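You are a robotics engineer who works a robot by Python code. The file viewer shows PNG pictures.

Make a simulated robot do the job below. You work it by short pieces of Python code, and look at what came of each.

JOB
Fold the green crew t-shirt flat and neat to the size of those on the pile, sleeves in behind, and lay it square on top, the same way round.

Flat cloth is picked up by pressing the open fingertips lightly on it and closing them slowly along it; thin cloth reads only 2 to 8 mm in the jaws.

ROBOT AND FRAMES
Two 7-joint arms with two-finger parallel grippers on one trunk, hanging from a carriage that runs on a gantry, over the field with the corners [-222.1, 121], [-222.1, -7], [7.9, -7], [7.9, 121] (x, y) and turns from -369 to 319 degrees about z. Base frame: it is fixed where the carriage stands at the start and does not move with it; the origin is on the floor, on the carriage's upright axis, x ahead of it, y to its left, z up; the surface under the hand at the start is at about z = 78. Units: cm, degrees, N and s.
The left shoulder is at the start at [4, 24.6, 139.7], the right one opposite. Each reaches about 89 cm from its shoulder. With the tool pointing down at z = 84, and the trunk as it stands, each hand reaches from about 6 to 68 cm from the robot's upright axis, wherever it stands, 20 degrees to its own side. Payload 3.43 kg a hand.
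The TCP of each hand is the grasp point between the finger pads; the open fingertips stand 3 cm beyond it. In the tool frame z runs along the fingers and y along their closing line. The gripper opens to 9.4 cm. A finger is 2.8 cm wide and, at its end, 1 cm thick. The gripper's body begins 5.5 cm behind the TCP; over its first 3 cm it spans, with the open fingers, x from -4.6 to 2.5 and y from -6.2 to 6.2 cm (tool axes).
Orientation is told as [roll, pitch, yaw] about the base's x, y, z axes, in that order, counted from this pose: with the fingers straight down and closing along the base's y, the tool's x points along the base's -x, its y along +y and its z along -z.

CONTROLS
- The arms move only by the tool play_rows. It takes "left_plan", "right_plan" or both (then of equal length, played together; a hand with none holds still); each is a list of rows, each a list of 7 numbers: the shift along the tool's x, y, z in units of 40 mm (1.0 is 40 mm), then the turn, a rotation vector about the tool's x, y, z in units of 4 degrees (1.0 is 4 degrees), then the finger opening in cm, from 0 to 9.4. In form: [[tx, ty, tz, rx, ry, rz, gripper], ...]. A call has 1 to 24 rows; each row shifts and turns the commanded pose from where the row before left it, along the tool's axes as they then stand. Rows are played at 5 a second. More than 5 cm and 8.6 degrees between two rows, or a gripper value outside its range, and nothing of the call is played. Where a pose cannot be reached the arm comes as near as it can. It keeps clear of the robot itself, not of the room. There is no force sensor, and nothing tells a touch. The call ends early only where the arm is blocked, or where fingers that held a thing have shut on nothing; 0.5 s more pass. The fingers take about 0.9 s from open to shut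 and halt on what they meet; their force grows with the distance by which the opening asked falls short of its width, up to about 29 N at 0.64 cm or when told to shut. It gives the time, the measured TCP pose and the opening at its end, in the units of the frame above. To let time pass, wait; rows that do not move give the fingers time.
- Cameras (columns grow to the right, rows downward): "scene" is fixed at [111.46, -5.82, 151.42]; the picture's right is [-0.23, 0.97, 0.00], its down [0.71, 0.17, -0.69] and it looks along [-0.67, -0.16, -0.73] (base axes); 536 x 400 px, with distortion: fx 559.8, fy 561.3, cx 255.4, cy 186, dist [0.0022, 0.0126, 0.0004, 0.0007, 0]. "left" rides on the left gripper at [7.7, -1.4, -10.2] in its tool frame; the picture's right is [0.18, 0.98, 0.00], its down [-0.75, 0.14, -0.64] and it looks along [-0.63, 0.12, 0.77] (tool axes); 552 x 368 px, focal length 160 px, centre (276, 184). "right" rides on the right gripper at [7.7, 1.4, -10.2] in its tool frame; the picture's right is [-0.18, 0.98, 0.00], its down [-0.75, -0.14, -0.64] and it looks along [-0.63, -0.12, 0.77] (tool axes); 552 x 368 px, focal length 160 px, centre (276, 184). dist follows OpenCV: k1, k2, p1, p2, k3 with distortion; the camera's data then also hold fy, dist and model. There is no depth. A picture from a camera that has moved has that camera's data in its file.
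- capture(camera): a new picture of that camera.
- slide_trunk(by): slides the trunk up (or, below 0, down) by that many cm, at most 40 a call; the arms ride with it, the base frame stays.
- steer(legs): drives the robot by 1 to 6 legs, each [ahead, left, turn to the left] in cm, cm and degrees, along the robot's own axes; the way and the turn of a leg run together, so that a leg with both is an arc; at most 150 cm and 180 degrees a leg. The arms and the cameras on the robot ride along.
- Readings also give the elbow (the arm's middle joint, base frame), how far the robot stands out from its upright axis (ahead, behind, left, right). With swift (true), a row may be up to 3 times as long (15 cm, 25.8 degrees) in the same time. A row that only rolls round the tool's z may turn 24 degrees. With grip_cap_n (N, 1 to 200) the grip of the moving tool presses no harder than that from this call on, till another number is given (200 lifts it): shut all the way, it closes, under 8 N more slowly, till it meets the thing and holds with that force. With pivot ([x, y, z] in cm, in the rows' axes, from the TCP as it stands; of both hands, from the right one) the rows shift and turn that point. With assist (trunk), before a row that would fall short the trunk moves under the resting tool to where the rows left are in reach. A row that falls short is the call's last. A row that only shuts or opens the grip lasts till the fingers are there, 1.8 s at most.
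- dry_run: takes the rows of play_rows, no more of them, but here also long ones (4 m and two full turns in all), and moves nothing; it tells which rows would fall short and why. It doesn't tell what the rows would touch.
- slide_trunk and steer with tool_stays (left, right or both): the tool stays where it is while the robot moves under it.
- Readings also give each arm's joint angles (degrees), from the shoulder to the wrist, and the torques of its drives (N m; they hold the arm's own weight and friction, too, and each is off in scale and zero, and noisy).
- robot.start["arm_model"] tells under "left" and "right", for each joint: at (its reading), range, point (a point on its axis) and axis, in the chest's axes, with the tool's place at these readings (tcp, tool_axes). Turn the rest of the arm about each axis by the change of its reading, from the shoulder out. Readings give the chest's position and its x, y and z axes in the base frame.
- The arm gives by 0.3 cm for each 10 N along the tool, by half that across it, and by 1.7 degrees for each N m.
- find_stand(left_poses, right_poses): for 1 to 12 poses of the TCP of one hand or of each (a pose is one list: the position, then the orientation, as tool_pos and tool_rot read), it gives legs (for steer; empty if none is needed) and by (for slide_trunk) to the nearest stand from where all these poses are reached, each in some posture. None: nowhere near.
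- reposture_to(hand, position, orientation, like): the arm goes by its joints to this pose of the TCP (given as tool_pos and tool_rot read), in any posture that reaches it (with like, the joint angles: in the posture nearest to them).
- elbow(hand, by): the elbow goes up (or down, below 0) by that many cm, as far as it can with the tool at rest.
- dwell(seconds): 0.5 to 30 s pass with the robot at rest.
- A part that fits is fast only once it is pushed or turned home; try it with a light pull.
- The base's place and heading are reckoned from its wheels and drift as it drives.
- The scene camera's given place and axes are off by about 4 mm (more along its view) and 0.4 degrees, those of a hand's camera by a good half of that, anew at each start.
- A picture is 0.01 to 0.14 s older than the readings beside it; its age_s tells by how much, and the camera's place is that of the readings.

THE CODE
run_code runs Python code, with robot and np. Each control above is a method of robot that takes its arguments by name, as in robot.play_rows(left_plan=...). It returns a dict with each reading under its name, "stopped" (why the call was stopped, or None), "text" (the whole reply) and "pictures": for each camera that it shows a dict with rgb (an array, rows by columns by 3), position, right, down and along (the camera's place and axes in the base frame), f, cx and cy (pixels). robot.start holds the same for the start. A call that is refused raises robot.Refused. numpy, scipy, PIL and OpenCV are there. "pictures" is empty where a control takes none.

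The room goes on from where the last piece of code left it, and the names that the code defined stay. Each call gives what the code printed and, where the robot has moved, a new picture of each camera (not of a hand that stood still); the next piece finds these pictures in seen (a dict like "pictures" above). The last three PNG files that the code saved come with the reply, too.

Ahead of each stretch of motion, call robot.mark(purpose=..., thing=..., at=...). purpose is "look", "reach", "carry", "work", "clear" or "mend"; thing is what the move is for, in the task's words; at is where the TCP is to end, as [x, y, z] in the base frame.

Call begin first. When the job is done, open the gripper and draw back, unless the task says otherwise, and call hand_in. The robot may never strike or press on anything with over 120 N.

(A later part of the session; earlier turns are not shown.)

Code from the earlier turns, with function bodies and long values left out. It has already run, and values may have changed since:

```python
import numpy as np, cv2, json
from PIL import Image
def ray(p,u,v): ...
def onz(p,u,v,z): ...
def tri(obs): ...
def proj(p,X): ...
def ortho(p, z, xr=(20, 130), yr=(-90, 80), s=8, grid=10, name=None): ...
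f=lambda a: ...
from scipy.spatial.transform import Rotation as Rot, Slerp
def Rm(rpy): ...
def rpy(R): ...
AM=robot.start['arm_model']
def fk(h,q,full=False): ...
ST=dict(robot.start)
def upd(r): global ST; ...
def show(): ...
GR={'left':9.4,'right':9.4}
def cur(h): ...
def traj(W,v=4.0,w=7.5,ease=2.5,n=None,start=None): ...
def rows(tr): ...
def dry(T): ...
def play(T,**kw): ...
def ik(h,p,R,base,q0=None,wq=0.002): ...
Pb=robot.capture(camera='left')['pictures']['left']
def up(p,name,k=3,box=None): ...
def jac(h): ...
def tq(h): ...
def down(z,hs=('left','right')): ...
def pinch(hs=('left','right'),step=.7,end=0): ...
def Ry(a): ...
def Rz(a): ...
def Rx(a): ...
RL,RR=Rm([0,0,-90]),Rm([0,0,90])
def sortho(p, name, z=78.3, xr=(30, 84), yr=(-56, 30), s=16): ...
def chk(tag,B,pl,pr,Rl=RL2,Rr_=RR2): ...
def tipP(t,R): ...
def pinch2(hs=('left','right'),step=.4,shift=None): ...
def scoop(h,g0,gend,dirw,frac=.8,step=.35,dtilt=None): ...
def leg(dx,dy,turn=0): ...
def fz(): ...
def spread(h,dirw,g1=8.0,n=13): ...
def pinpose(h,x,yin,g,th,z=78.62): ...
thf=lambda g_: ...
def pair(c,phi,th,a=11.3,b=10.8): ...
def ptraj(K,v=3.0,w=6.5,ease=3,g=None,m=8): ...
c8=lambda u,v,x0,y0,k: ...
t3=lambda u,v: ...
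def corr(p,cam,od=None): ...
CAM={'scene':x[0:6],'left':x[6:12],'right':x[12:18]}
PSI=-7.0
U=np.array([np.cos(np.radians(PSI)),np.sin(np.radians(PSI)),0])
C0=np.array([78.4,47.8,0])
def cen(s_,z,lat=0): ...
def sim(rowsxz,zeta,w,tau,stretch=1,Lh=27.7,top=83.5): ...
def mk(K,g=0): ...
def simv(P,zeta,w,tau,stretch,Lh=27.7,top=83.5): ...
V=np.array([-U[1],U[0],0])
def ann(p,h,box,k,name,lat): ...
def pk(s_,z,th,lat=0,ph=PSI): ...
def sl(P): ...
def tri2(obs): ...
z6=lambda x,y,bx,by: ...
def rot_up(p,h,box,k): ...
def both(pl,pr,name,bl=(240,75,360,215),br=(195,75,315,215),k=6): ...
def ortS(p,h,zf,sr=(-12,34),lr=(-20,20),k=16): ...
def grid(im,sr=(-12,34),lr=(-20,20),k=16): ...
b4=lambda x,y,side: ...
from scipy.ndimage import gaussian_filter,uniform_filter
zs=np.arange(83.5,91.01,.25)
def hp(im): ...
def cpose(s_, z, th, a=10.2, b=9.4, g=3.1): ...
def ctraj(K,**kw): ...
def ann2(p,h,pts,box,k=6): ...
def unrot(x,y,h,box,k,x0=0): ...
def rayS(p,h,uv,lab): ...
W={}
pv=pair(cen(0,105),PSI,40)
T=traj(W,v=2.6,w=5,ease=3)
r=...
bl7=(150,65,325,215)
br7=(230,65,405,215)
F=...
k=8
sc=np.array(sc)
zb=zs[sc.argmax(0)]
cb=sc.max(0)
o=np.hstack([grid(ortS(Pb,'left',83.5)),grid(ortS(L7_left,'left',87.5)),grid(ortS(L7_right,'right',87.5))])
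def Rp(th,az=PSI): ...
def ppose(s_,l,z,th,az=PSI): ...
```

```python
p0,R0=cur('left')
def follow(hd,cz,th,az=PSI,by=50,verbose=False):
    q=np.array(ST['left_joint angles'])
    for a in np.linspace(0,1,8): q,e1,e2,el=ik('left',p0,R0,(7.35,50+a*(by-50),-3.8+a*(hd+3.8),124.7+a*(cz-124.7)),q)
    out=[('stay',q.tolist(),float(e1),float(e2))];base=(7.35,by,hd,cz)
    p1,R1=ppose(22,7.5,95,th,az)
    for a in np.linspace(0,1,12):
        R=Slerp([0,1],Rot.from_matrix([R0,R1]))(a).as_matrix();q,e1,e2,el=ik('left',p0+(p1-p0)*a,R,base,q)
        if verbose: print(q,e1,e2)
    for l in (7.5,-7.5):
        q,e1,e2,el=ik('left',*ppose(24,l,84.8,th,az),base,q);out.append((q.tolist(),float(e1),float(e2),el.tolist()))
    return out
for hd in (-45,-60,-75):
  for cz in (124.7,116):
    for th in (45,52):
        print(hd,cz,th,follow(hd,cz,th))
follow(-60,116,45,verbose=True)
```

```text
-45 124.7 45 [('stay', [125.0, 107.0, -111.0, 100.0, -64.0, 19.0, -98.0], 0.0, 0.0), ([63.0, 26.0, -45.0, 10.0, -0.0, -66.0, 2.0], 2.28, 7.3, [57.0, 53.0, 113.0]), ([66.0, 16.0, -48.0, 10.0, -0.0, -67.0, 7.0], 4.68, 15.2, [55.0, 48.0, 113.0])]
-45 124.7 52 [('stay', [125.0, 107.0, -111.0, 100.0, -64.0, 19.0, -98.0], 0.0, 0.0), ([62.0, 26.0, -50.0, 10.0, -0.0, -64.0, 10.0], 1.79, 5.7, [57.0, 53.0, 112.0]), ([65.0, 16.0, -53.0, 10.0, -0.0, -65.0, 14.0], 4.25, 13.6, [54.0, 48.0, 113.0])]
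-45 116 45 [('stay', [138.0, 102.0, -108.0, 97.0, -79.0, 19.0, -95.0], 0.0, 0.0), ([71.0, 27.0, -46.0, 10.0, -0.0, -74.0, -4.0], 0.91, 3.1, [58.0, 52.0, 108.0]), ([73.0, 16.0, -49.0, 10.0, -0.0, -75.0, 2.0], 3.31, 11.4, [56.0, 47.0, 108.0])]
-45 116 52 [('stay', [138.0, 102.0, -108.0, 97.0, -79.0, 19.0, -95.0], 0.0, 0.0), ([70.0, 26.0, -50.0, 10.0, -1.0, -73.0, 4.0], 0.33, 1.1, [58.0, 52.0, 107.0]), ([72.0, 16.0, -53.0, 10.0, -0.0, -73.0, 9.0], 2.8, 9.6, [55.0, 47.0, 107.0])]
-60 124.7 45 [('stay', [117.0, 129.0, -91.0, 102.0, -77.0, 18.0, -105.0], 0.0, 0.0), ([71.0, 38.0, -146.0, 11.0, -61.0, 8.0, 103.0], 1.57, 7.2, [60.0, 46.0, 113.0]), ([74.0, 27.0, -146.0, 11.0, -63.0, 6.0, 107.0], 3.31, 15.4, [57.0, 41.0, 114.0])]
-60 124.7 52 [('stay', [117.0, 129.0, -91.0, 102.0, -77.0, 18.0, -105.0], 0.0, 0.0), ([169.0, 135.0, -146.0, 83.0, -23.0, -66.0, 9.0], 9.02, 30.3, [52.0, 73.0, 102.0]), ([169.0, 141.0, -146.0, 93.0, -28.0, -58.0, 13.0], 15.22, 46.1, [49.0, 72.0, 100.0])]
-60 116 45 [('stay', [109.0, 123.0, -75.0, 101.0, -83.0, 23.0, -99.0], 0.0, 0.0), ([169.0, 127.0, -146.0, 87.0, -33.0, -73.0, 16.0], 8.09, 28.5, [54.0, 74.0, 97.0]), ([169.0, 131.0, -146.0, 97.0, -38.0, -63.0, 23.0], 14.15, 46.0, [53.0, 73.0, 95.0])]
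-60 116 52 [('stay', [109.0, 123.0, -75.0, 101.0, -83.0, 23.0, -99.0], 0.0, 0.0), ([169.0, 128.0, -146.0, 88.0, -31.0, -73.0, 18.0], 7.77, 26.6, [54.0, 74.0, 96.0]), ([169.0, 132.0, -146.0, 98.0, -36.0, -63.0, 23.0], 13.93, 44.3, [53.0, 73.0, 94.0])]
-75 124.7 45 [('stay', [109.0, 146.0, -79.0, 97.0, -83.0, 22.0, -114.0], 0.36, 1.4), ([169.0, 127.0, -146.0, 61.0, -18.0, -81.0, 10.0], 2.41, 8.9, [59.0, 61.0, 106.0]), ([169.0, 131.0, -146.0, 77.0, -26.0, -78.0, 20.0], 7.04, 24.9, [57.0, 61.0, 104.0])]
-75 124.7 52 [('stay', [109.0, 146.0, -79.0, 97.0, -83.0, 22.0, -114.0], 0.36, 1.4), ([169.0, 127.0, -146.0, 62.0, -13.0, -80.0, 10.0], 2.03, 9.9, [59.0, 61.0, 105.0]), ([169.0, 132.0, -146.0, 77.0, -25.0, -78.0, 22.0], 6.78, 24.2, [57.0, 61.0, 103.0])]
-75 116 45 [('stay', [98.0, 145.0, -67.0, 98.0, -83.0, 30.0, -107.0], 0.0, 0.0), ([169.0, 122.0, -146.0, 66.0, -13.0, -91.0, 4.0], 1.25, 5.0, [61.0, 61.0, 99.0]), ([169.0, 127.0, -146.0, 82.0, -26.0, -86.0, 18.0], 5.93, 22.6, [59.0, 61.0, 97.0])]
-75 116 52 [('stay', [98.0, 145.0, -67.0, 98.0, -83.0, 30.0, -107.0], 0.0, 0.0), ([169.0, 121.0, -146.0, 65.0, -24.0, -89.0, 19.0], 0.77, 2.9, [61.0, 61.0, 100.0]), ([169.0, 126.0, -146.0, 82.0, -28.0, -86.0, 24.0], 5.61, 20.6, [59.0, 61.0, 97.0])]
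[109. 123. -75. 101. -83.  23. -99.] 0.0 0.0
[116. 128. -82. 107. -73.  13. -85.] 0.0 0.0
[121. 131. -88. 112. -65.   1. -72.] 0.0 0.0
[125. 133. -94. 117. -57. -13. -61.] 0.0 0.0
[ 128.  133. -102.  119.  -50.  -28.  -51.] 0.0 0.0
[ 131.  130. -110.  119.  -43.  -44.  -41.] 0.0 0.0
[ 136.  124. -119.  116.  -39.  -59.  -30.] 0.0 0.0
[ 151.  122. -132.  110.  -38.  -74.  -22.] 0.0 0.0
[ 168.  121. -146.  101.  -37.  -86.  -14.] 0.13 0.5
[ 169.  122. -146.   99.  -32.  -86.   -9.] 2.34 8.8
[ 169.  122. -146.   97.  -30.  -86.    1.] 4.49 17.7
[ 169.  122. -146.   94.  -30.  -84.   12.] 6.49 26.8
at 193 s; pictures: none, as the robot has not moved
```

```python
def fol2(cz,s_,th,a=8.8,bx=7.35,hd=-3.8,by=50):
    out=[]
    for h in GR:
        p0,R0=cur(h);q=np.array(ST[h+'_joint angles'])
        for k in np.linspace(0,1,5): q,e1,e2,el=ik(h,p0,R0,(bx,by,hd,124.7+k*(cz-124.7)),q)
        base=(bx,by,hd,cz);q_st=q.tolist();p1,R1=cpose(s_,84.8,th,a,a,9.4)[h]
        for k in np.linspace(0,1,10):
            R=Slerp([0,1],Rot.from_matrix([R0,R1]))(k).as_matrix();q,e1,e2,el=ik(h,p0+(p1-p0)*k,R,base,q)
        out.append((q.tolist(),float(e1),float(e2),el.tolist()))
    return out
for cz in (112,108,104,100):
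    for s_ in (20.5,21.5,22.5):
        print(cz,s_,fol2(cz,s_,79))
print(AM['left']['point'],AM['left']['at'],AM['left']['tcp'])
for k in ('text',):print(robot.start[k][:1500])
```

```text
112 20.5 [([77.0, -6.0, -109.0, 10.0, 1.0, -13.0, 18.0], 0.7, 0.4, [45.0, 66.0, 104.0]), ([76.0, -9.0, -100.0, 10.0, 0.0, -22.0, 11.0], 0.8, 0.9, [42.0, 32.0, 104.0])]
112 21.5 [([78.0, -6.0, -109.0, 10.0, 1.0, -12.0, 18.0], 1.64, 0.8, [45.0, 66.0, 104.0]), ([77.0, -9.0, -100.0, 10.0, 0.0, -21.0, 11.0], 1.65, 1.7, [42.0, 31.0, 104.0])]
112 22.5 [([78.0, -5.0, -109.0, 10.0, 0.0, -12.0, 18.0], 2.59, 1.1, [45.0, 66.0, 104.0]), ([77.0, -9.0, -100.0, 10.0, 0.0, -20.0, 10.0], 2.51, 2.4, [42.0, 31.0, 104.0])]
108 20.5 [([77.0, -2.0, -78.0, 18.0, 2.0, -16.0, -13.0], 0.0, 0.0, [46.0, 68.0, 101.0]), ([78.0, -9.0, -86.0, 11.0, 2.0, -24.0, -4.0], 0.03, 0.0, [42.0, 32.0, 101.0])]
108 21.5 [([79.0, -5.0, -87.0, 10.0, 0.0, -12.0, -4.0], 0.8, 0.4, [45.0, 66.0, 102.0]), ([79.0, -9.0, -90.0, 10.0, 0.0, -22.0, 1.0], 0.86, 0.9, [43.0, 32.0, 102.0])]
108 22.5 [([79.0, -5.0, -87.0, 10.0, 0.0, -12.0, -4.0], 1.75, 0.8, [45.0, 66.0, 102.0]), ([79.0, -9.0, -90.0, 10.0, 0.0, -21.0, 0.0], 1.72, 1.7, [43.0, 31.0, 102.0])]
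104 20.5 [([77.0, 2.0, -70.0, 28.0, -0.0, -22.0, -21.0], 0.0, 0.0, [46.0, 71.0, 97.0]), ([80.0, -2.0, -81.0, 26.0, 0.0, -31.0, -8.0], 0.0, 0.0, [43.0, 27.0, 99.0])]
104 21.5 [([80.0, -6.0, -68.0, 10.0, 0.0, -13.0, -23.0], 0.16, 0.1, [46.0, 66.0, 99.0]), ([81.0, -10.0, -80.0, 10.0, 0.0, -23.0, -9.0], 0.28, 0.3, [43.0, 32.0, 99.0])]
104 22.5 [([80.0, -6.0, -67.0, 10.0, 0.0, -13.0, -24.0], 1.12, 0.6, [46.0, 66.0, 99.0]), ([81.0, -9.0, -80.0, 10.0, 0.0, -22.0, -9.0], 1.13, 1.2, [43.0, 31.0, 99.0])]
100 20.5 [([78.0, 4.0, -63.0, 32.0, -3.0, -25.0, -26.0], 0.0, 0.0, [46.0, 71.0, 94.0]), ([83.0, -0.0, -79.0, 30.0, -4.0, -34.0, -8.0], 0.0, 0.0, [44.0, 26.0, 96.0])]
100 21.5 [([81.0, -2.0, -62.0, 20.0, -2.0, -20.0, -28.0], 0.0, 0.0, [46.0, 68.0, 96.0]), ([84.0, -7.0, -78.0, 16.0, -3.0, -27.0, -10.0], 0.0, 0.0, [43.0, 30.0, 97.0])]
100 22.5 [([82.0, -7.0, -51.0, 10.0, -0.0, -15.0, -39.0], 0.71, 0.4, [46.0, 66.0, 97.0]), ([84.0, -10.0, -70.0, 10.0, -0.0, -23.0, -19.0], 0.75, 0.8, [43.0, 32.0, 97.0])]
[[4.0, 17.32, 0.0], [4.0, 24.62, 0.0], [6.91, 23.1, -9.62], [16.31, 18.17, -31.05], [40.04, 5.38, -21.85], [46.3, 2.09, -18.53], [46.3, 2.09, -24.03]] [16.85, -8.57, -27.0, 96.32, 0.54, -115.16, 27.81] [46.3, 2.1, -37.53]
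time_s: 0.0
left_tool_pos: [46.3, 2.1, 102.16]
left_tool_rot: [0.0, 0.0, 0.1]
left_grip_width: 9.4
left_joint angles: [16.8, -8.6, -27.0, 96.3, 0.5, -115.2, 27.8]
left_joint torques: [13.35, -6.06, -0.21, 9.33, 0.15, -0.05, -0.05]
left_elbow: [16.3, 18.2, 108.6]
right_tool_pos: [43.46, -45.12, 107.65]
right_tool_rot: [-0.1, -0.1, 0.2]
right_grip_width: 9.4
right_joint angles: [108.7, 69.4, -123.9, 101.6, -72.8, 3.0, 120.5]
right_joint torques: [14.29, -3.76, 8.81, -1.27, -0.15, -0.06, 0.09]
right_elbow: [18.1, -55.4, 142.6]
trunk travel left (down, up): [-55.0, 23.1]
robot x, y, heading: [0.12, 0.29, -0.2]
stands out: [52.0, 9.0, 31.0, 63.0]
chest position: [-0.0, 0.0, 139.69]
chest axes: [[1.0, 0.0, 0.0], [0.0, 1.0, 0.0], [0.0, 0.0, 1.0]]
at 193 s; pictures: none, as the robot has not moved
```

```python
def fpose(s_,l,z,th=79,az=-14,g=9.4):
    R=Rz(az)@Ry(-th)@RL;upv=R[:,1]*np.sign(R[2,1]);return cen(s_,z,l)+(g/2+1.0)*upv-3*R[:,2],R
def fol3(hd,by,cz,az=(-10,-14,-18),th=78):
    p0,R0=cur('left');q=np.array(ST['left_joint angles'])
    for a in np.linspace(0,1,8): q,e1,e2,el=ik('left',p0,R0,(7.35,50+a*(by-50),-3.8+a*(hd+3.8),124.7+a*(cz-124.7)),q)
    print(hd,by,cz,'stay',q,e1,e2,el);base=(7.35,by,hd,cz)
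    p1,R1=fpose(25.5,9.5,92,th,az[0])
    for a in np.linspace(0,1,12):
        R=Slerp([0,1],Rot.from_matrix([R0,R1]))(a).as_matrix();q,e1,e2,el=ik('left',p0+(p1-p0)*a,R,base,q)
    for l,a in zip((9.5,0,-9.5),az):
        q,e1,e2,el=ik('left',*fpose(25.5,l,84.4,th,a),base,q);print('    ',q,e1,e2,el)
fol3(-42,50,124.7);fol3(-48,50,124.7);fol3(-42,40,124.7);fol3(-38,38,124.7);fol3(-45,38,124.7)
```

```text
-42 50 124.7 stay [  80.   43.   40.    3.  -83. -114.  106.] 10.85 0.2 [ 61.  68. 123.]
     [ 39.  51. -54.  49.  18. -19. -14.] 0.0 0.0 [ 55.  73. 108.]
     [ 45.  43. -57.  46.  18. -20. -18.] 0.0 0.0 [ 56.  68. 107.]
     [ 51.  32. -60.  35.  18. -17. -21.] 0.0 0.0 [ 56.  61. 107.]
-48 50 124.7 stay [  78.   51.   43.    3.  -83. -114.  104.] 12.5 0.1 [ 62.  67. 123.]
     [ 29.  60. -49.  56.  20. -22.  -9.] 0.0 0.0 [ 57.  74. 109.]
     [ 36.  53. -52.  54.  20. -23. -15.] 0.0 0.0 [ 57.  70. 108.]
     [ 44.  43. -55.  47.  19. -22. -19.] 0.0 0.0 [ 57.  63. 107.]
-42 40 124.7 stay [  78.   53.   41.    3.  -79. -114.   92.] 11.11 0.4 [ 60.  64. 123.]
     [  48.   41. -101.    3.   32.   -2.   34.] 2.66 7.3 [ 55.  57. 106.]
     [ 50.  34. -96.   3.  32.  -2.  24.] 3.1 8.5 [ 55.  52. 105.]
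     [ 54.  26. -89.   3.  28.  -2.  13.] 2.96 7.3 [ 54.  47. 106.]
-38 38 124.7 stay [  80.   50.   40.    3.  -77. -114.   90.] 9.99 0.4 [ 58.  64. 124.]
     [  62.   59. -109.   46.   23.  -19.   23.] 0.0 0.0 [ 56.  66. 114.]
     [  65.   54. -109.   49.   22.  -23.   19.] 0.0 0.0 [ 57.  63. 114.]
     [  66.   46. -109.   47.   20.  -24.   17.] 0.0 0.0 [ 58.  58. 113.]
-45 38 124.7 stay [  76.   60.   43.    3.  -78. -114.   88.] 11.57 0.5 [ 60.  63. 123.]
     [  42.   43.   81.    3.  -35.   -2. -140.] 2.73 8.2 [ 57.  59. 108.]
     [  46.   36.   84.    3.  -36.   -2. -149.] 3.33 10.2 [ 57.  55. 107.]
     [  50.   28.   89.    3.  -34.   -2. -159.] 3.44 9.9 [ 56.  50. 106.]
at 193 s; pictures: none, as the robot has not moved
```

```python
def fol4(hd,s0,z0,az=(-12,-16,-20),th=78,vb=False):
    p0,R0=cur('left');q=np.array(ST['left_joint angles']);base=(7.35,50,-3.8,124.7)
    p1,R1=fpose(s0,9.5,z0,th,az[0])
    for a in np.linspace(0,1,20):
        R=Slerp([0,1],Rot.from_matrix([R0,R1]))(a).as_matrix();q,e1,e2,el=ik('left',p0+(p1-p0)*a,R,base,q,wq=.02)
    print(hd,'out',q,e1,e2,el)
    for a in np.linspace(0,1,20): q,e1,e2,el=ik('left',p1,R1,(7.35,50,-3.8+a*(hd+3.8),124.7),q,wq=.02)
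    print('   stay',q,e1,e2,el);base=(7.35,50,hd,124.7)
    for l,a in zip((9.5,0,-9.5),az):
        p2,R2=fpose(25.5,l,84.4,th,a)
        for k in np.linspace(0,1,8): q,e1,e2,el=ik('left',p1+(p2-p1)*k,R2,base,q,wq=.02)
        p1=p2;print('    ',q,e1,e2,el)
fol4(-40,16.5,95);fol4(-44,16.5,95)
print(robot.find_stand(left_poses=[[*fpose(25.5,l,84.4,78,a)[0],*Rot.from_matrix(fpose(25.5,l,84.4,78,a)[1]@Rm([0,0,0]).T).as_euler('xyz',degrees=True)] for l,a in ((9.5,-12),(-9.5,-20))])['text'])
```

```text
-40 out [  78.   12. -106.   41.    5.  -22.   11.] 0.02 0.1 [ 46.  76. 117.]
   stay [  80.   75. -111.   90.   17.  -41.    8.] 0.0 0.0 [ 55.  84. 122.]
     [  66.   52. -111.   46.   19.  -26.   23.] 0.03 0.0 [ 58.  72. 114.]
     [  67.   43. -111.   43.   17.  -26.   22.] 0.0 0.0 [ 58.  67. 113.]
     [  67.   31. -111.   31.   14.  -23.   23.] 0.01 0.0 [ 57.  60. 112.]
-44 out [  78.   12. -106.   41.    5.  -22.   11.] 0.02 0.1 [ 46.  76. 117.]
   stay [  79.   82. -112.   92.   18.  -42.    7.] 0.0 0.0 [ 56.  84. 122.]
     [  66.   59. -113.   52.   21.  -28.   24.] 0.02 0.0 [ 59.  72. 115.]
     [  67.   51. -112.   49.   18.  -29.   22.] 0.0 0.0 [ 60.  68. 114.]
     [  68.   40. -111.   40.   15.  -27.   22.] 0.01 0.0 [ 59.  61. 113.]
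legs: [[0.36, 2.57, 0.0], [0.0, 0.0, -60.0]]
by: -20.0
at 193 s; pictures: scene
```

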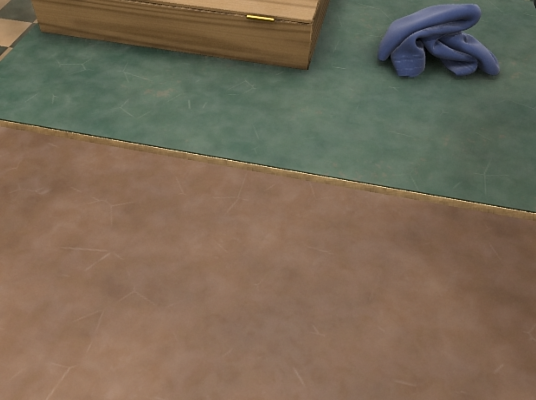

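```python
p1,R1=fpose(16.5,9.5,95,78,-12)
T=traj({'left':[(p1,R1,9.4)]},v=3,w=6.5,ease=3);r=dry(T)
if 'short' not in r['text']:
    robot.mark(purpose='reach',thing='green crew t-shirt',at=[float(x) for x in fpose(25.5,9.5,84.5,78,-12)[0]])
    r=play(T)
    r=upd(robot.steer(legs=[[0,0,-39]],tool_stays='left'));print(r['stopped']);show()
    L8=robot.capture(camera='left')['pictures']['left']
    rot_up(L8,'left',(130,40,380,230),5).save('a.png')
```

```text
26 rows; dry: left hand would fall short: row 23, 24 (row 23: the arm is stretched; short by 0.4 cm and 3.0 degrees; the last pose is in reach with the trunk moved by -5.0 cm; with assist the robot looks for a place from which the rows are in reach)
at 193 s; pictures: scene
```

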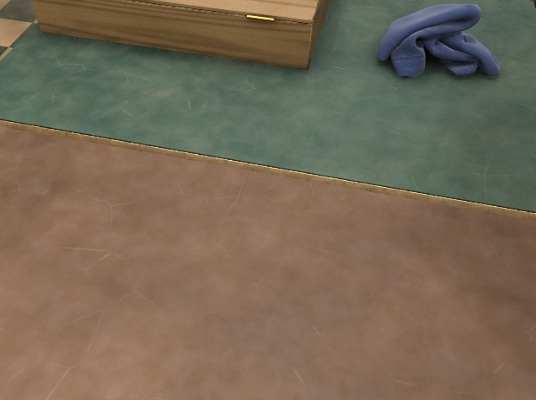

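```python
print(p1,R1.round(2),cur('left'),RL.round(2),Rm([0,0,-90]).round(2),C0,U)
print(np.degrees(Rot.from_matrix(cur('left')[1].T@R1).magnitude()),len(T['left']))
print(np.array(rows(T['left'])).round(2))
```

```text
[ 94.22365151  55.58205379 101.1991764 ] [[ 0.21  0.2   0.96]
 [ 0.98 -0.04 -0.2 ]
 [-0.    0.98 -0.21]] (array([ 77.89,  59.24, 107.36]), array([[-0.89006102, -0.43879084, -0.12350697],
       [-0.4157373 ,  0.89251669, -0.17486126],
       [ 0.18695955, -0.10429074, -0.97681604]])) [[-0.  1.  0.]
 [ 1.  0.  0.]
 [ 0.  0. -1.]] [[-0.51 -0.48 -0.71]
 [-0.52  0.83 -0.19]
 [ 0.68  0.27 -0.68]] [78.4 47.8  0. ] [ 0.99254615 -0.12186934  0.        ]
148.26886460876108 27
[[-0.05 -0.03  0.02 -0.19 -0.3   0.37  9.4 ]
 [-0.1  -0.07  0.03 -0.39 -0.6   0.75  9.4 ]
 [-0.15 -0.09  0.05 -0.58 -0.89  1.12  9.4 ]
 [-0.16 -0.08  0.06 -0.58 -0.89  1.12  9.4 ]
 [-0.16 -0.07  0.07 -0.58 -0.89  1.12  9.4 ]
 [-0.16 -0.06  0.07 -0.58 -0.89  1.12  9.4 ]
 [-0.16 -0.05  0.08 -0.58 -0.89  1.12  9.4 ]
 [-0.16 -0.05  0.09 -0.58 -0.89  1.12  9.4 ]
 [-0.15 -0.04  0.1  -0.58 -0.89  1.12  9.4 ]
 [-0.15 -0.03  0.11 -0.58 -0.89  1.12  9.4 ]
 [-0.15 -0.02  0.11 -0.58 -0.89  1.12  9.4 ]
 [-0.14 -0.02  0.12 -0.58 -0.89  1.12  9.4 ]
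 [-0.13 -0.01  0.13 -0.58 -0.89  1.12  9.4 ]
 [-0.13 -0.01  0.14 -0.58 -0.89  1.12  9.4 ]
 [-0.12 -0.    0.14 -0.58 -0.89  1.12  9.4 ]
 [-0.11  0.    0.15 -0.58 -0.89  1.12  9.4 ]
 [-0.1   0.    0.16 -0.58 -0.89  1.12  9.4 ]
 [-0.09  0.    0.16 -0.58 -0.89  1.12  9.4 ]
 [-0.08  0.    0.17 -0.58 -0.89  1.12  9.4 ]
 [-0.07  0.    0.17 -0.58 -0.89  1.12  9.4 ]
 [-0.05 -0.    0.18 -0.58 -0.89  1.12  9.4 ]
 [-0.04 -0.    0.18 -0.58 -0.89  1.12  9.4 ]
 [-0.03 -0.01  0.18 -0.58 -0.89  1.12  9.4 ]
 [-0.02 -0.01  0.18 -0.58 -0.89  1.12  9.4 ]
 [-0.01 -0.01  0.12 -0.39 -0.6   0.75  9.4 ]
 [-0.   -0.01  0.06 -0.19 -0.3   0.37  9.4 ]]
at 193 s; pictures: none, as the robot has not moved
```

```python
R0=np.diag([-1.,1,-1])
print(Rm([0,0,-90]).round(2),np.allclose(Rm([0,0,-90]),RL),cur('left')[1].round(2))
fol4(-43,16.5,95)
p1,R1=fpose(16.5,9.5,95,78,-12)
T=traj({'left':[(p1,R1,9.4)]},v=3,w=6.5,ease=3);r=dry(T)
print(robot.find_stand(left_poses=[[*fpose(25.5,l,84.4,78,a)[0],*Rot.from_matrix(fpose(25.5,l,84.4,78,a)[1]@R0.T).as_euler('xyz',degrees=True)] for l,a in ((9.5,-12),(-9.5,-20))])['text'])
```

```text
[[-0.  1.  0.]
 [ 1.  0.  0.]
 [ 0.  0. -1.]] True [[ 0.12  0.76  0.64]
 [ 0.99 -0.1  -0.07]
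 [ 0.01  0.65 -0.76]]
-43 out [  78.   12. -105.   41.    5.  -22.   10.] 0.02 0.0 [ 46.  76. 117.]
   stay [  79.   80. -111.   92.   18.  -42.    7.] 0.0 0.0 [ 56.  84. 122.]
     [  66.   57. -111.   50.   20.  -27.   23.] 0.02 0.0 [ 59.  72. 115.]
     [  67.   49. -111.   48.   18.  -28.   22.] 0.0 0.0 [ 59.  67. 114.]
     [  67.   38. -109.   38.   15.  -26.   21.] 0.01 0.0 [ 59.  61. 113.]
9 rows; dry: every row is in reach
legs: [[0.0, 0.0, -60.0]]
by: -20.0
at 193 s; pictures: scene
```

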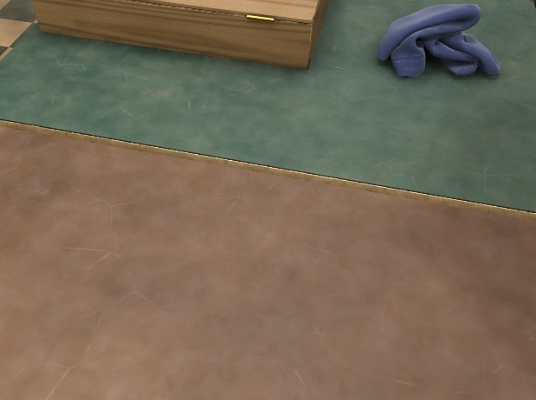

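```python
robot.mark(purpose='reach',thing='green crew t-shirt',at=[float(x) for x in fpose(25.5,9.5,84.5,78,-12)[0]])
r=play(T)
if not r['stopped']:
    r=upd(robot.steer(legs=[[0,0,-39]],tool_stays='left'));print(r['stopped']);show()
    L8=robot.capture(camera='left')['pictures']['left']
    rot_up(L8,'left',(60,30,360,230),5).save('a.png')
```

```text
left err [-0.03 -0.09 -0.09] rot 0.1 grip 9.4
None
time_s 200.7
stopped None
left_tool_pos [94.24, 54.91, 101.14]
left_tool_rot [77.9, -0.2, -102.6]
left_grip_width 9.4
left_joint angles [76.1, 80.0, -107.5, 91.5, 17.8, -41.1, 6.6]
left_elbow [55.6, 83.5, 121.7]
right_tool_pos [51.72, -2.82, 107.28]
right_tool_rot [-40.0, -0.1, 43.6]
right_grip_width 9.4
right_joint angles [83.3, 17.0, -70.1, 74.2, -79.6, -44.1, 48.1]
right_elbow [12.8, 1.4, 121.9]
robot x, y, heading [7.26, 50.34, -42.9]
chest position [7.34, 49.99, 124.71]
at 201 s; pictures: scene, right, left, a.png
```

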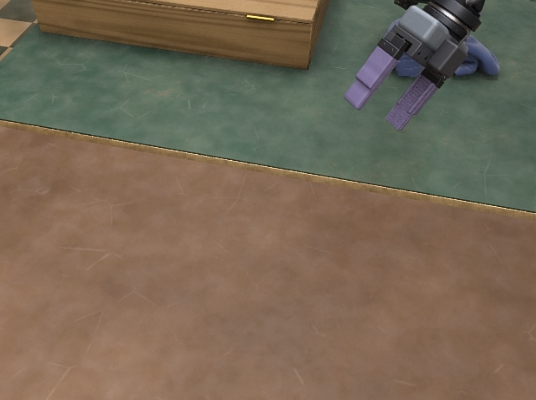

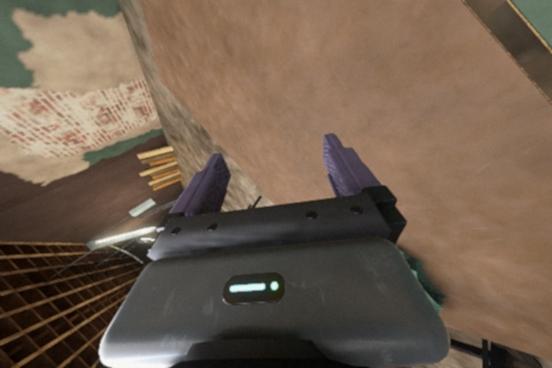

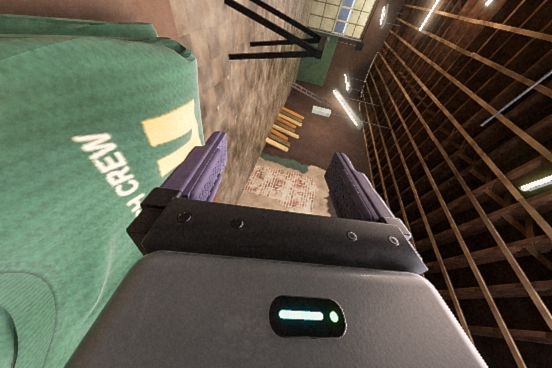

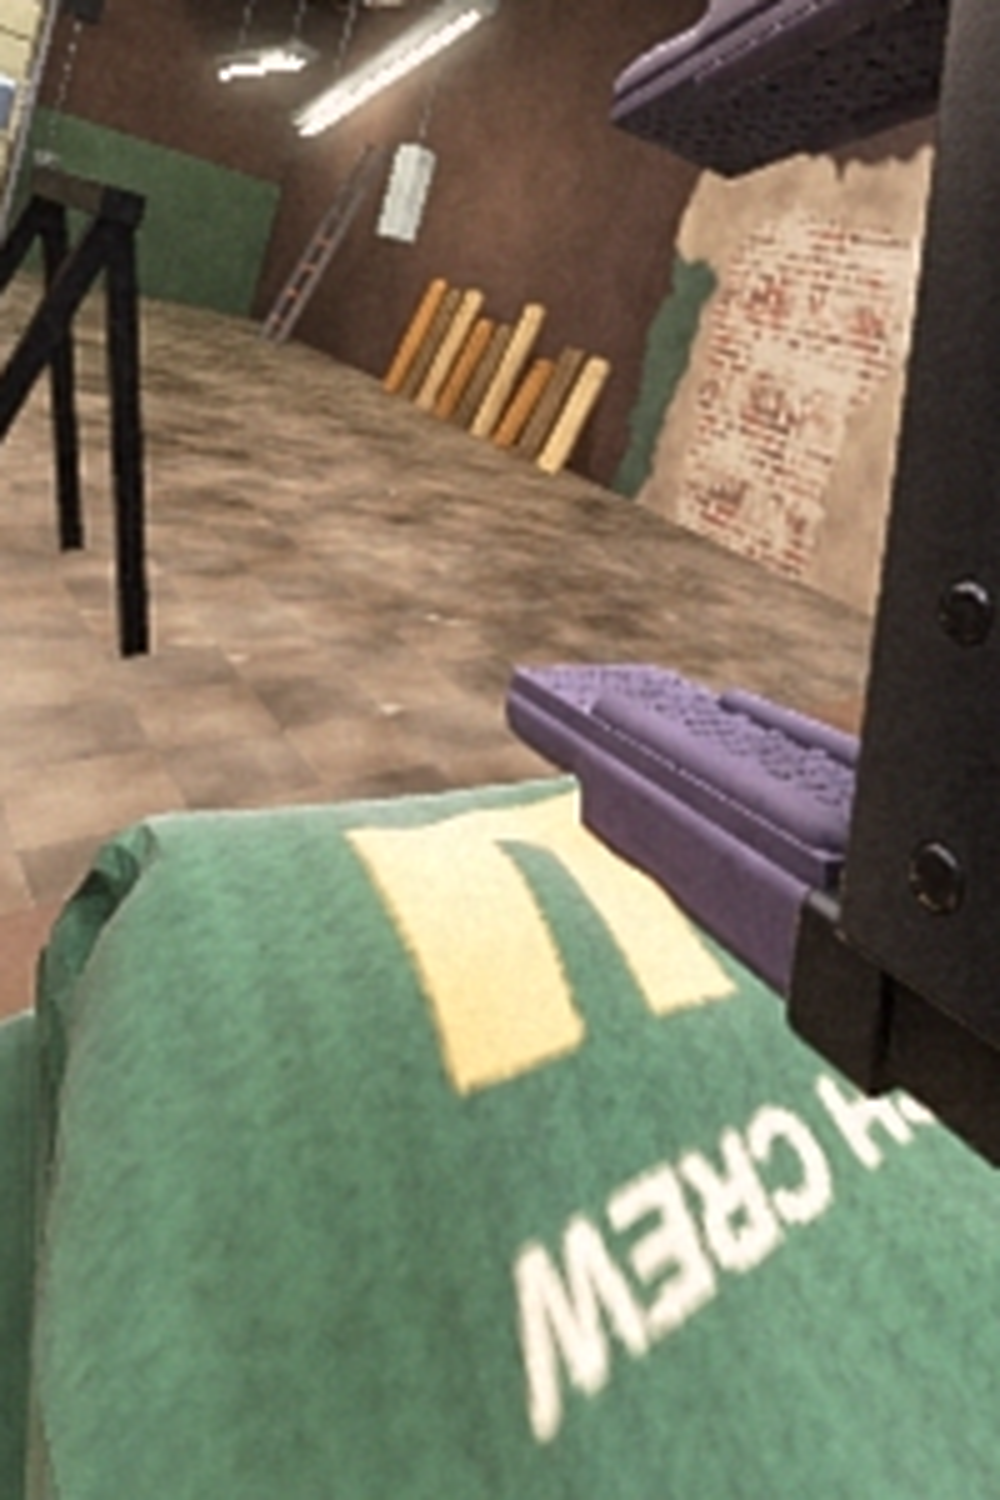

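```python
q8=corr(L8,CAM['left']);bx8=(60,30,360,230)
for nm,P,xy in [('yL near',(16.8,9,87.8),(462,1095)),('yL far',(24.2,9.1,88.2),(347,832)),('W near',(12.5,9.1,86.4),(545,1440)),('corner',(26.8,12.5,87.7),(148,825)),('bar2',(17.3,1.1,86.4),(735,992))]:
    o,d=ray(q8,*unrot(*xy,'left',bx8,5));X=o+d*(P[2]-o[2])/d[2];print(nm,P,sl(X))
def fseq(K,**kw): return traj({'left':[(*fpose(*k),9.4) for k in K]},**kw)
for l,a in ((9.5,-12),(0,-16),(-9.5,-20)):
    p_,R_=fpose(25.5,l,84.4,78,a);dry(traj({'left':[(p_,R_,9.4)]},v=4))
```

```text
yL near (16.8, 9, 87.8) [16.7  8.9 87.8]
yL far (24.2, 9.1, 88.2) [24.2  8.9 88.2]
W near (12.5, 9.1, 86.4) [12.4  9.1 86.4]
corner (26.8, 12.5, 87.7) [26.5 12.6 87.7]
bar2 (17.3, 1.1, 86.4) [17.4  1.  86.4]
6 rows; dry: every row is in reach
7 rows; dry: every row is in reach
8 rows; dry: every row is in reach
at 201 s; pictures: scene
```

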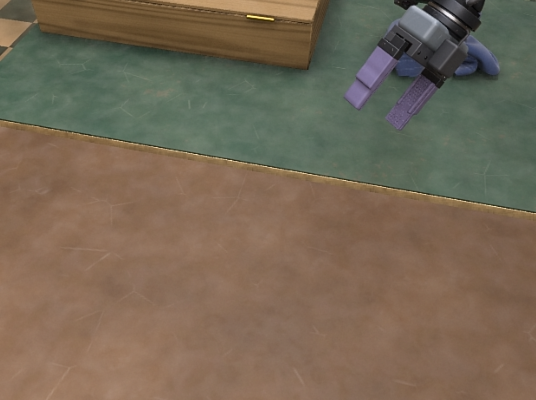

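```python
t0={h:tq(h) for h in GR}
Ta=fseq([(23.5,9.7,92.5,77,-12),(25.4,9.7,89.3,76,-12)],v=2.6,ease=2)
Tb=traj({'left':[(*fpose(26,9.7,84.65,76,-12),9.4)]},v=1.0,ease=2,start={'left':Ta['left'][-1]})
T={'left':Ta['left']+Tb['left'][1:]};r=dry(T)
if 'short' not in r['text']:
    robot.mark(purpose='work',thing='green crew t-shirt',at=[float(x) for x in T['left'][-1][0]])
    r=play(T);fz()
    L9=robot.capture(camera='left')['pictures']['left']
    a=rot_up(L9,'left',(60,30,330,230),4)
    if not r['stopped']:
        T=fseq([(25.8,9.7,89,76,-12),(25.5,6.5,91.3,76,-13),(25.3,1.5,91,76,-15)],v=2.0,ease=2)
        robot.mark(purpose='reach',thing='green crew t-shirt',at=[float(x) for x in T['left'][-1][0]])
        r=play(T)
        L10=robot.capture(camera='left')['pictures']['left'];b=rot_up(L10,'left',(60,0,330,200),4)
        o=Image.new('RGB',(a.width+b.width,a.height));o.paste(a,(0,0));o.paste(b,(a.width,0));o.save('a.png')
```

```text
13 rows; dry: every row is in reach
left err [0.03 0.03 0.25] rot 0.1 grip 9.32
left [103.92  54.61  91.16] 9.32 Fz -1.4
right [ 51.78  -2.79 107.28] 9.4 Fz 0.9
left err [-0.06  0.03 -0.25] rot 0.1 grip 9.4
at 206 s; pictures: scene, left, a.png
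```

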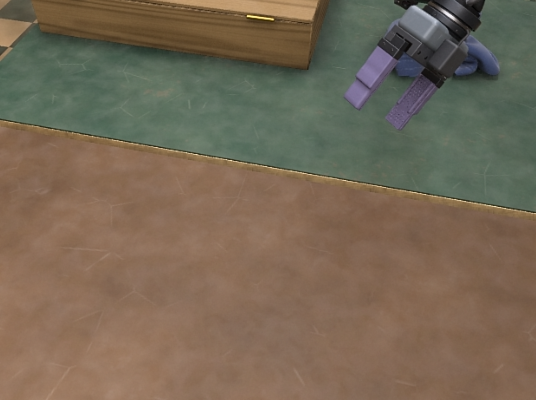

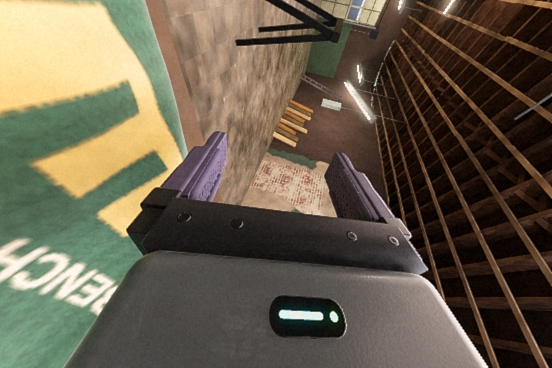

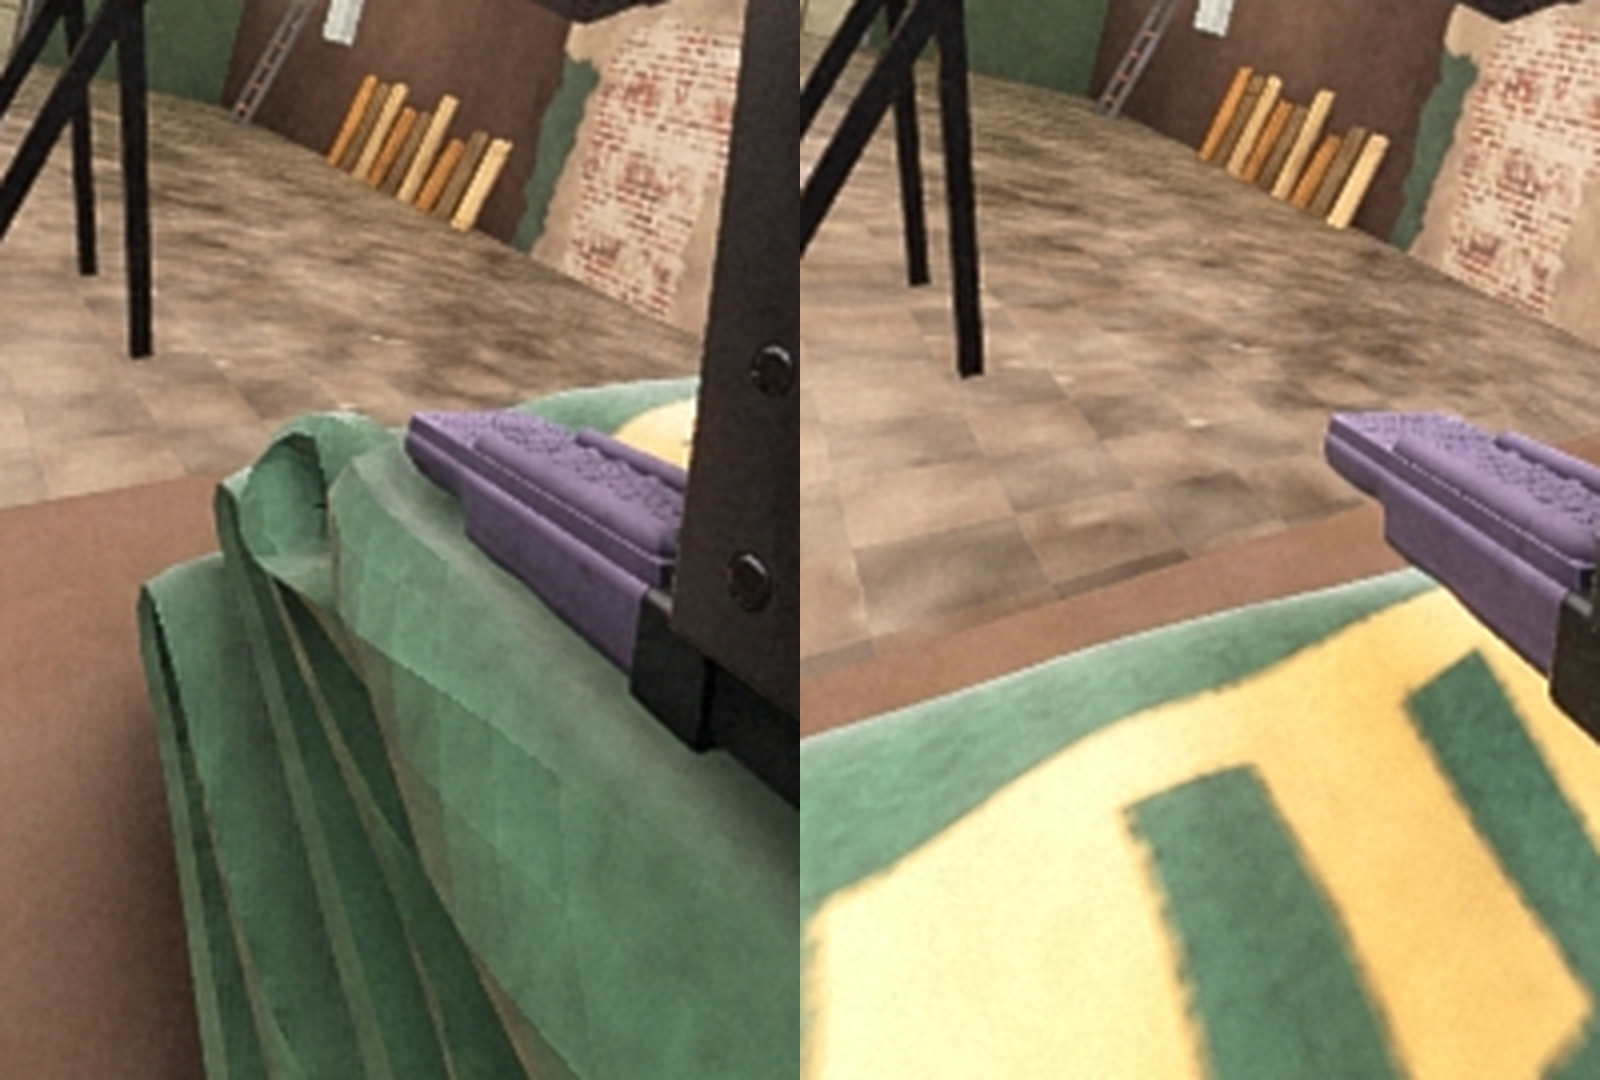

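```python
def onlat(p,uv,l):
    o,d=ray(corr(p,CAM['left']),*uv);return sl(o+d*(l-(o-C0)@V)/(d@V))
b10=(60,0,330,200)
print('cam',sl(corr(L10,CAM['left'])['position']))
# earlier places of the slot ends, from the stereo pair before the pat
G={'slot1 outer':((357,163),(1207,203),(1120,808)),'slot2 outer':((468,198),(1308,187),(1402,702)),'slot2 inner':((489,205),(1332,180),(1478,652))}
for n,(a,b,c) in G.items():
    X,e=tri2([(L7_left,'left',*unrot(*a,'left',bl7,6)),(L7_right,'right',*unrot(*b,'right',br7,6,900))]);print(n,sl(X),e,'now',onlat(L10,unrot(*c,'left',b10,4,800),sl(X)[1]))
o=np.hstack([grid(ortS(L10,'left',z,sr=(8,32),lr=(-14,14),k=20),sr=(8,32),lr=(-14,14),k=20) for z in (86,87,88)])
o2=np.hstack([grid(ortS(p,h,88,sr=(8,32),lr=(-14,14),k=20),sr=(8,32),lr=(-14,14),k=20) for p,h in ((L8,'left'),(L7_left,'left'),(L7_right,'right'))])
Image.fromarray(np.vstack([o,o2])).save('a.png')
```

```text
cam [14.7 10.4 98.1]
slot1 outer [21.9  5.9 88.8] [0.06, 0.06] now [23.8  5.9 86.2]
slot2 outer [22.   0.8 88.2] [0.1, 0.1] now [23.2  0.8 86.3]
slot2 inner [22.1 -0.4 88.1] [0.06, 0.06] now [22.6 -0.4 87.5]
at 206 s; pictures: a.png
```

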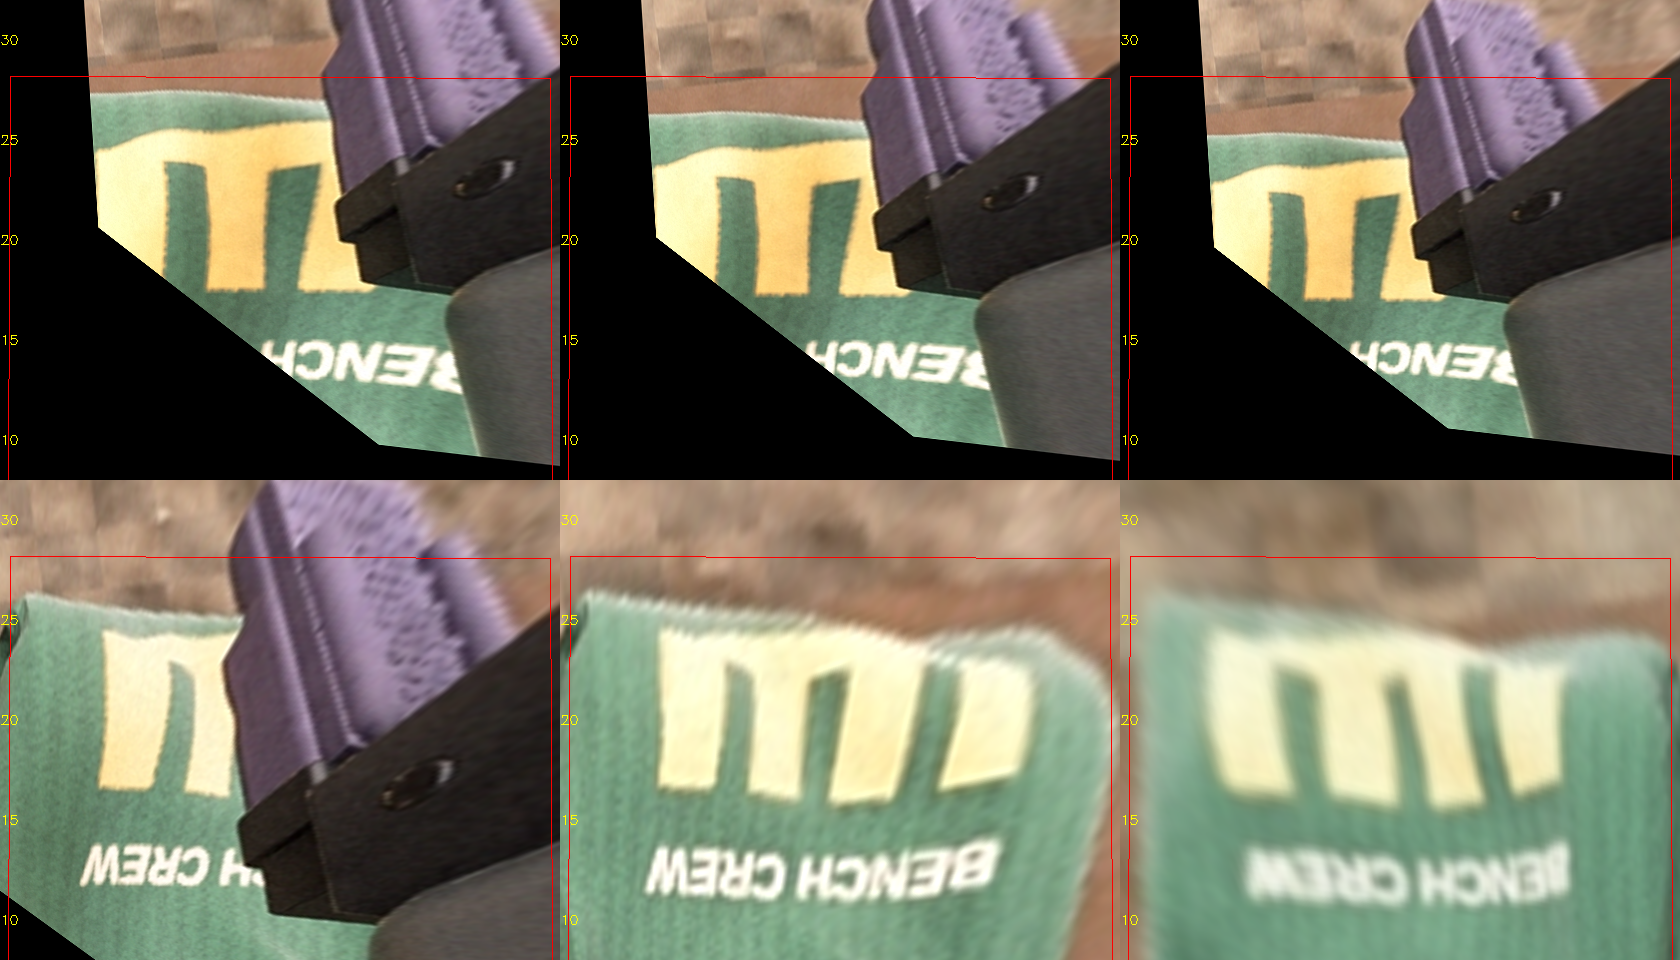

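```python
def seg(K,prev,**kw): return traj({'left':[(*fpose(*k),9.4) for k in K]},start={'left':prev[-1]},**kw)['left'][1:]
tr=[(cur('left')[0],cur('left')[1],9.4)]
tr+=seg([(25.9,0.3,88.5,76,-15),(26.5,0,84.65,76,-15)],tr,v=1.25,ease=2)
T={'left':tr};r=dry(T)
robot.mark(purpose='work',thing='green crew t-shirt',at=[float(x) for x in T['left'][-1][0]])
r=play(T);fz();L11=robot.capture(camera='left')['pictures']['left']
if not r['stopped']:
    tr=[T['left'][-1]]
    tr+=seg([(26.2,-0.2,88.5,76,-15),(25.6,-3,91.2,76,-16),(25.3,-8,91.2,76,-18),(25.7,-9.3,88.8,76,-18)],tr,v=2.2,ease=2)
    tr+=seg([(26.4,-9.4,84.65,76,-18)],tr,v=1.1,ease=2)
    T={'left':tr};r=dry(T)
    if 'short' not in r['text']:
        robot.mark(purpose='work',thing='green crew t-shirt',at=[float(x) for x in T['left'][-1][0]])
        r=play(T);fz();L12=robot.capture(camera='left')['pictures']['left']
        a=rot_up(L11,'left',(60,0,330,230),4);b=rot_up(L12,'left',(60,0,330,230),4)
        o=Image.new('RGB',(a.width+b.width,a.height));o.paste(a,(0,0));o.paste(b,(a.width,0));o.save('a.png')
```

```text
7 rows; dry: every row is in reach
left err [ 0.01 -0.06  0.07] rot 0.1 grip 9.35
left [103.23  44.91  90.98] 9.35 Fz -6.5
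right [ 51.77  -2.8  107.3 ] 9.4 Fz 1.1
15 rows; dry: every row is in reach
left err [ 0.09 -0.12  0.31] rot 0.2 grip 9.3
left [102.09  35.61  91.22] 9.3 Fz -5.4
right [ 51.78  -2.82 107.3 ] 9.4 Fz 1.0
at 212 s; pictures: scene, left, a.png
```

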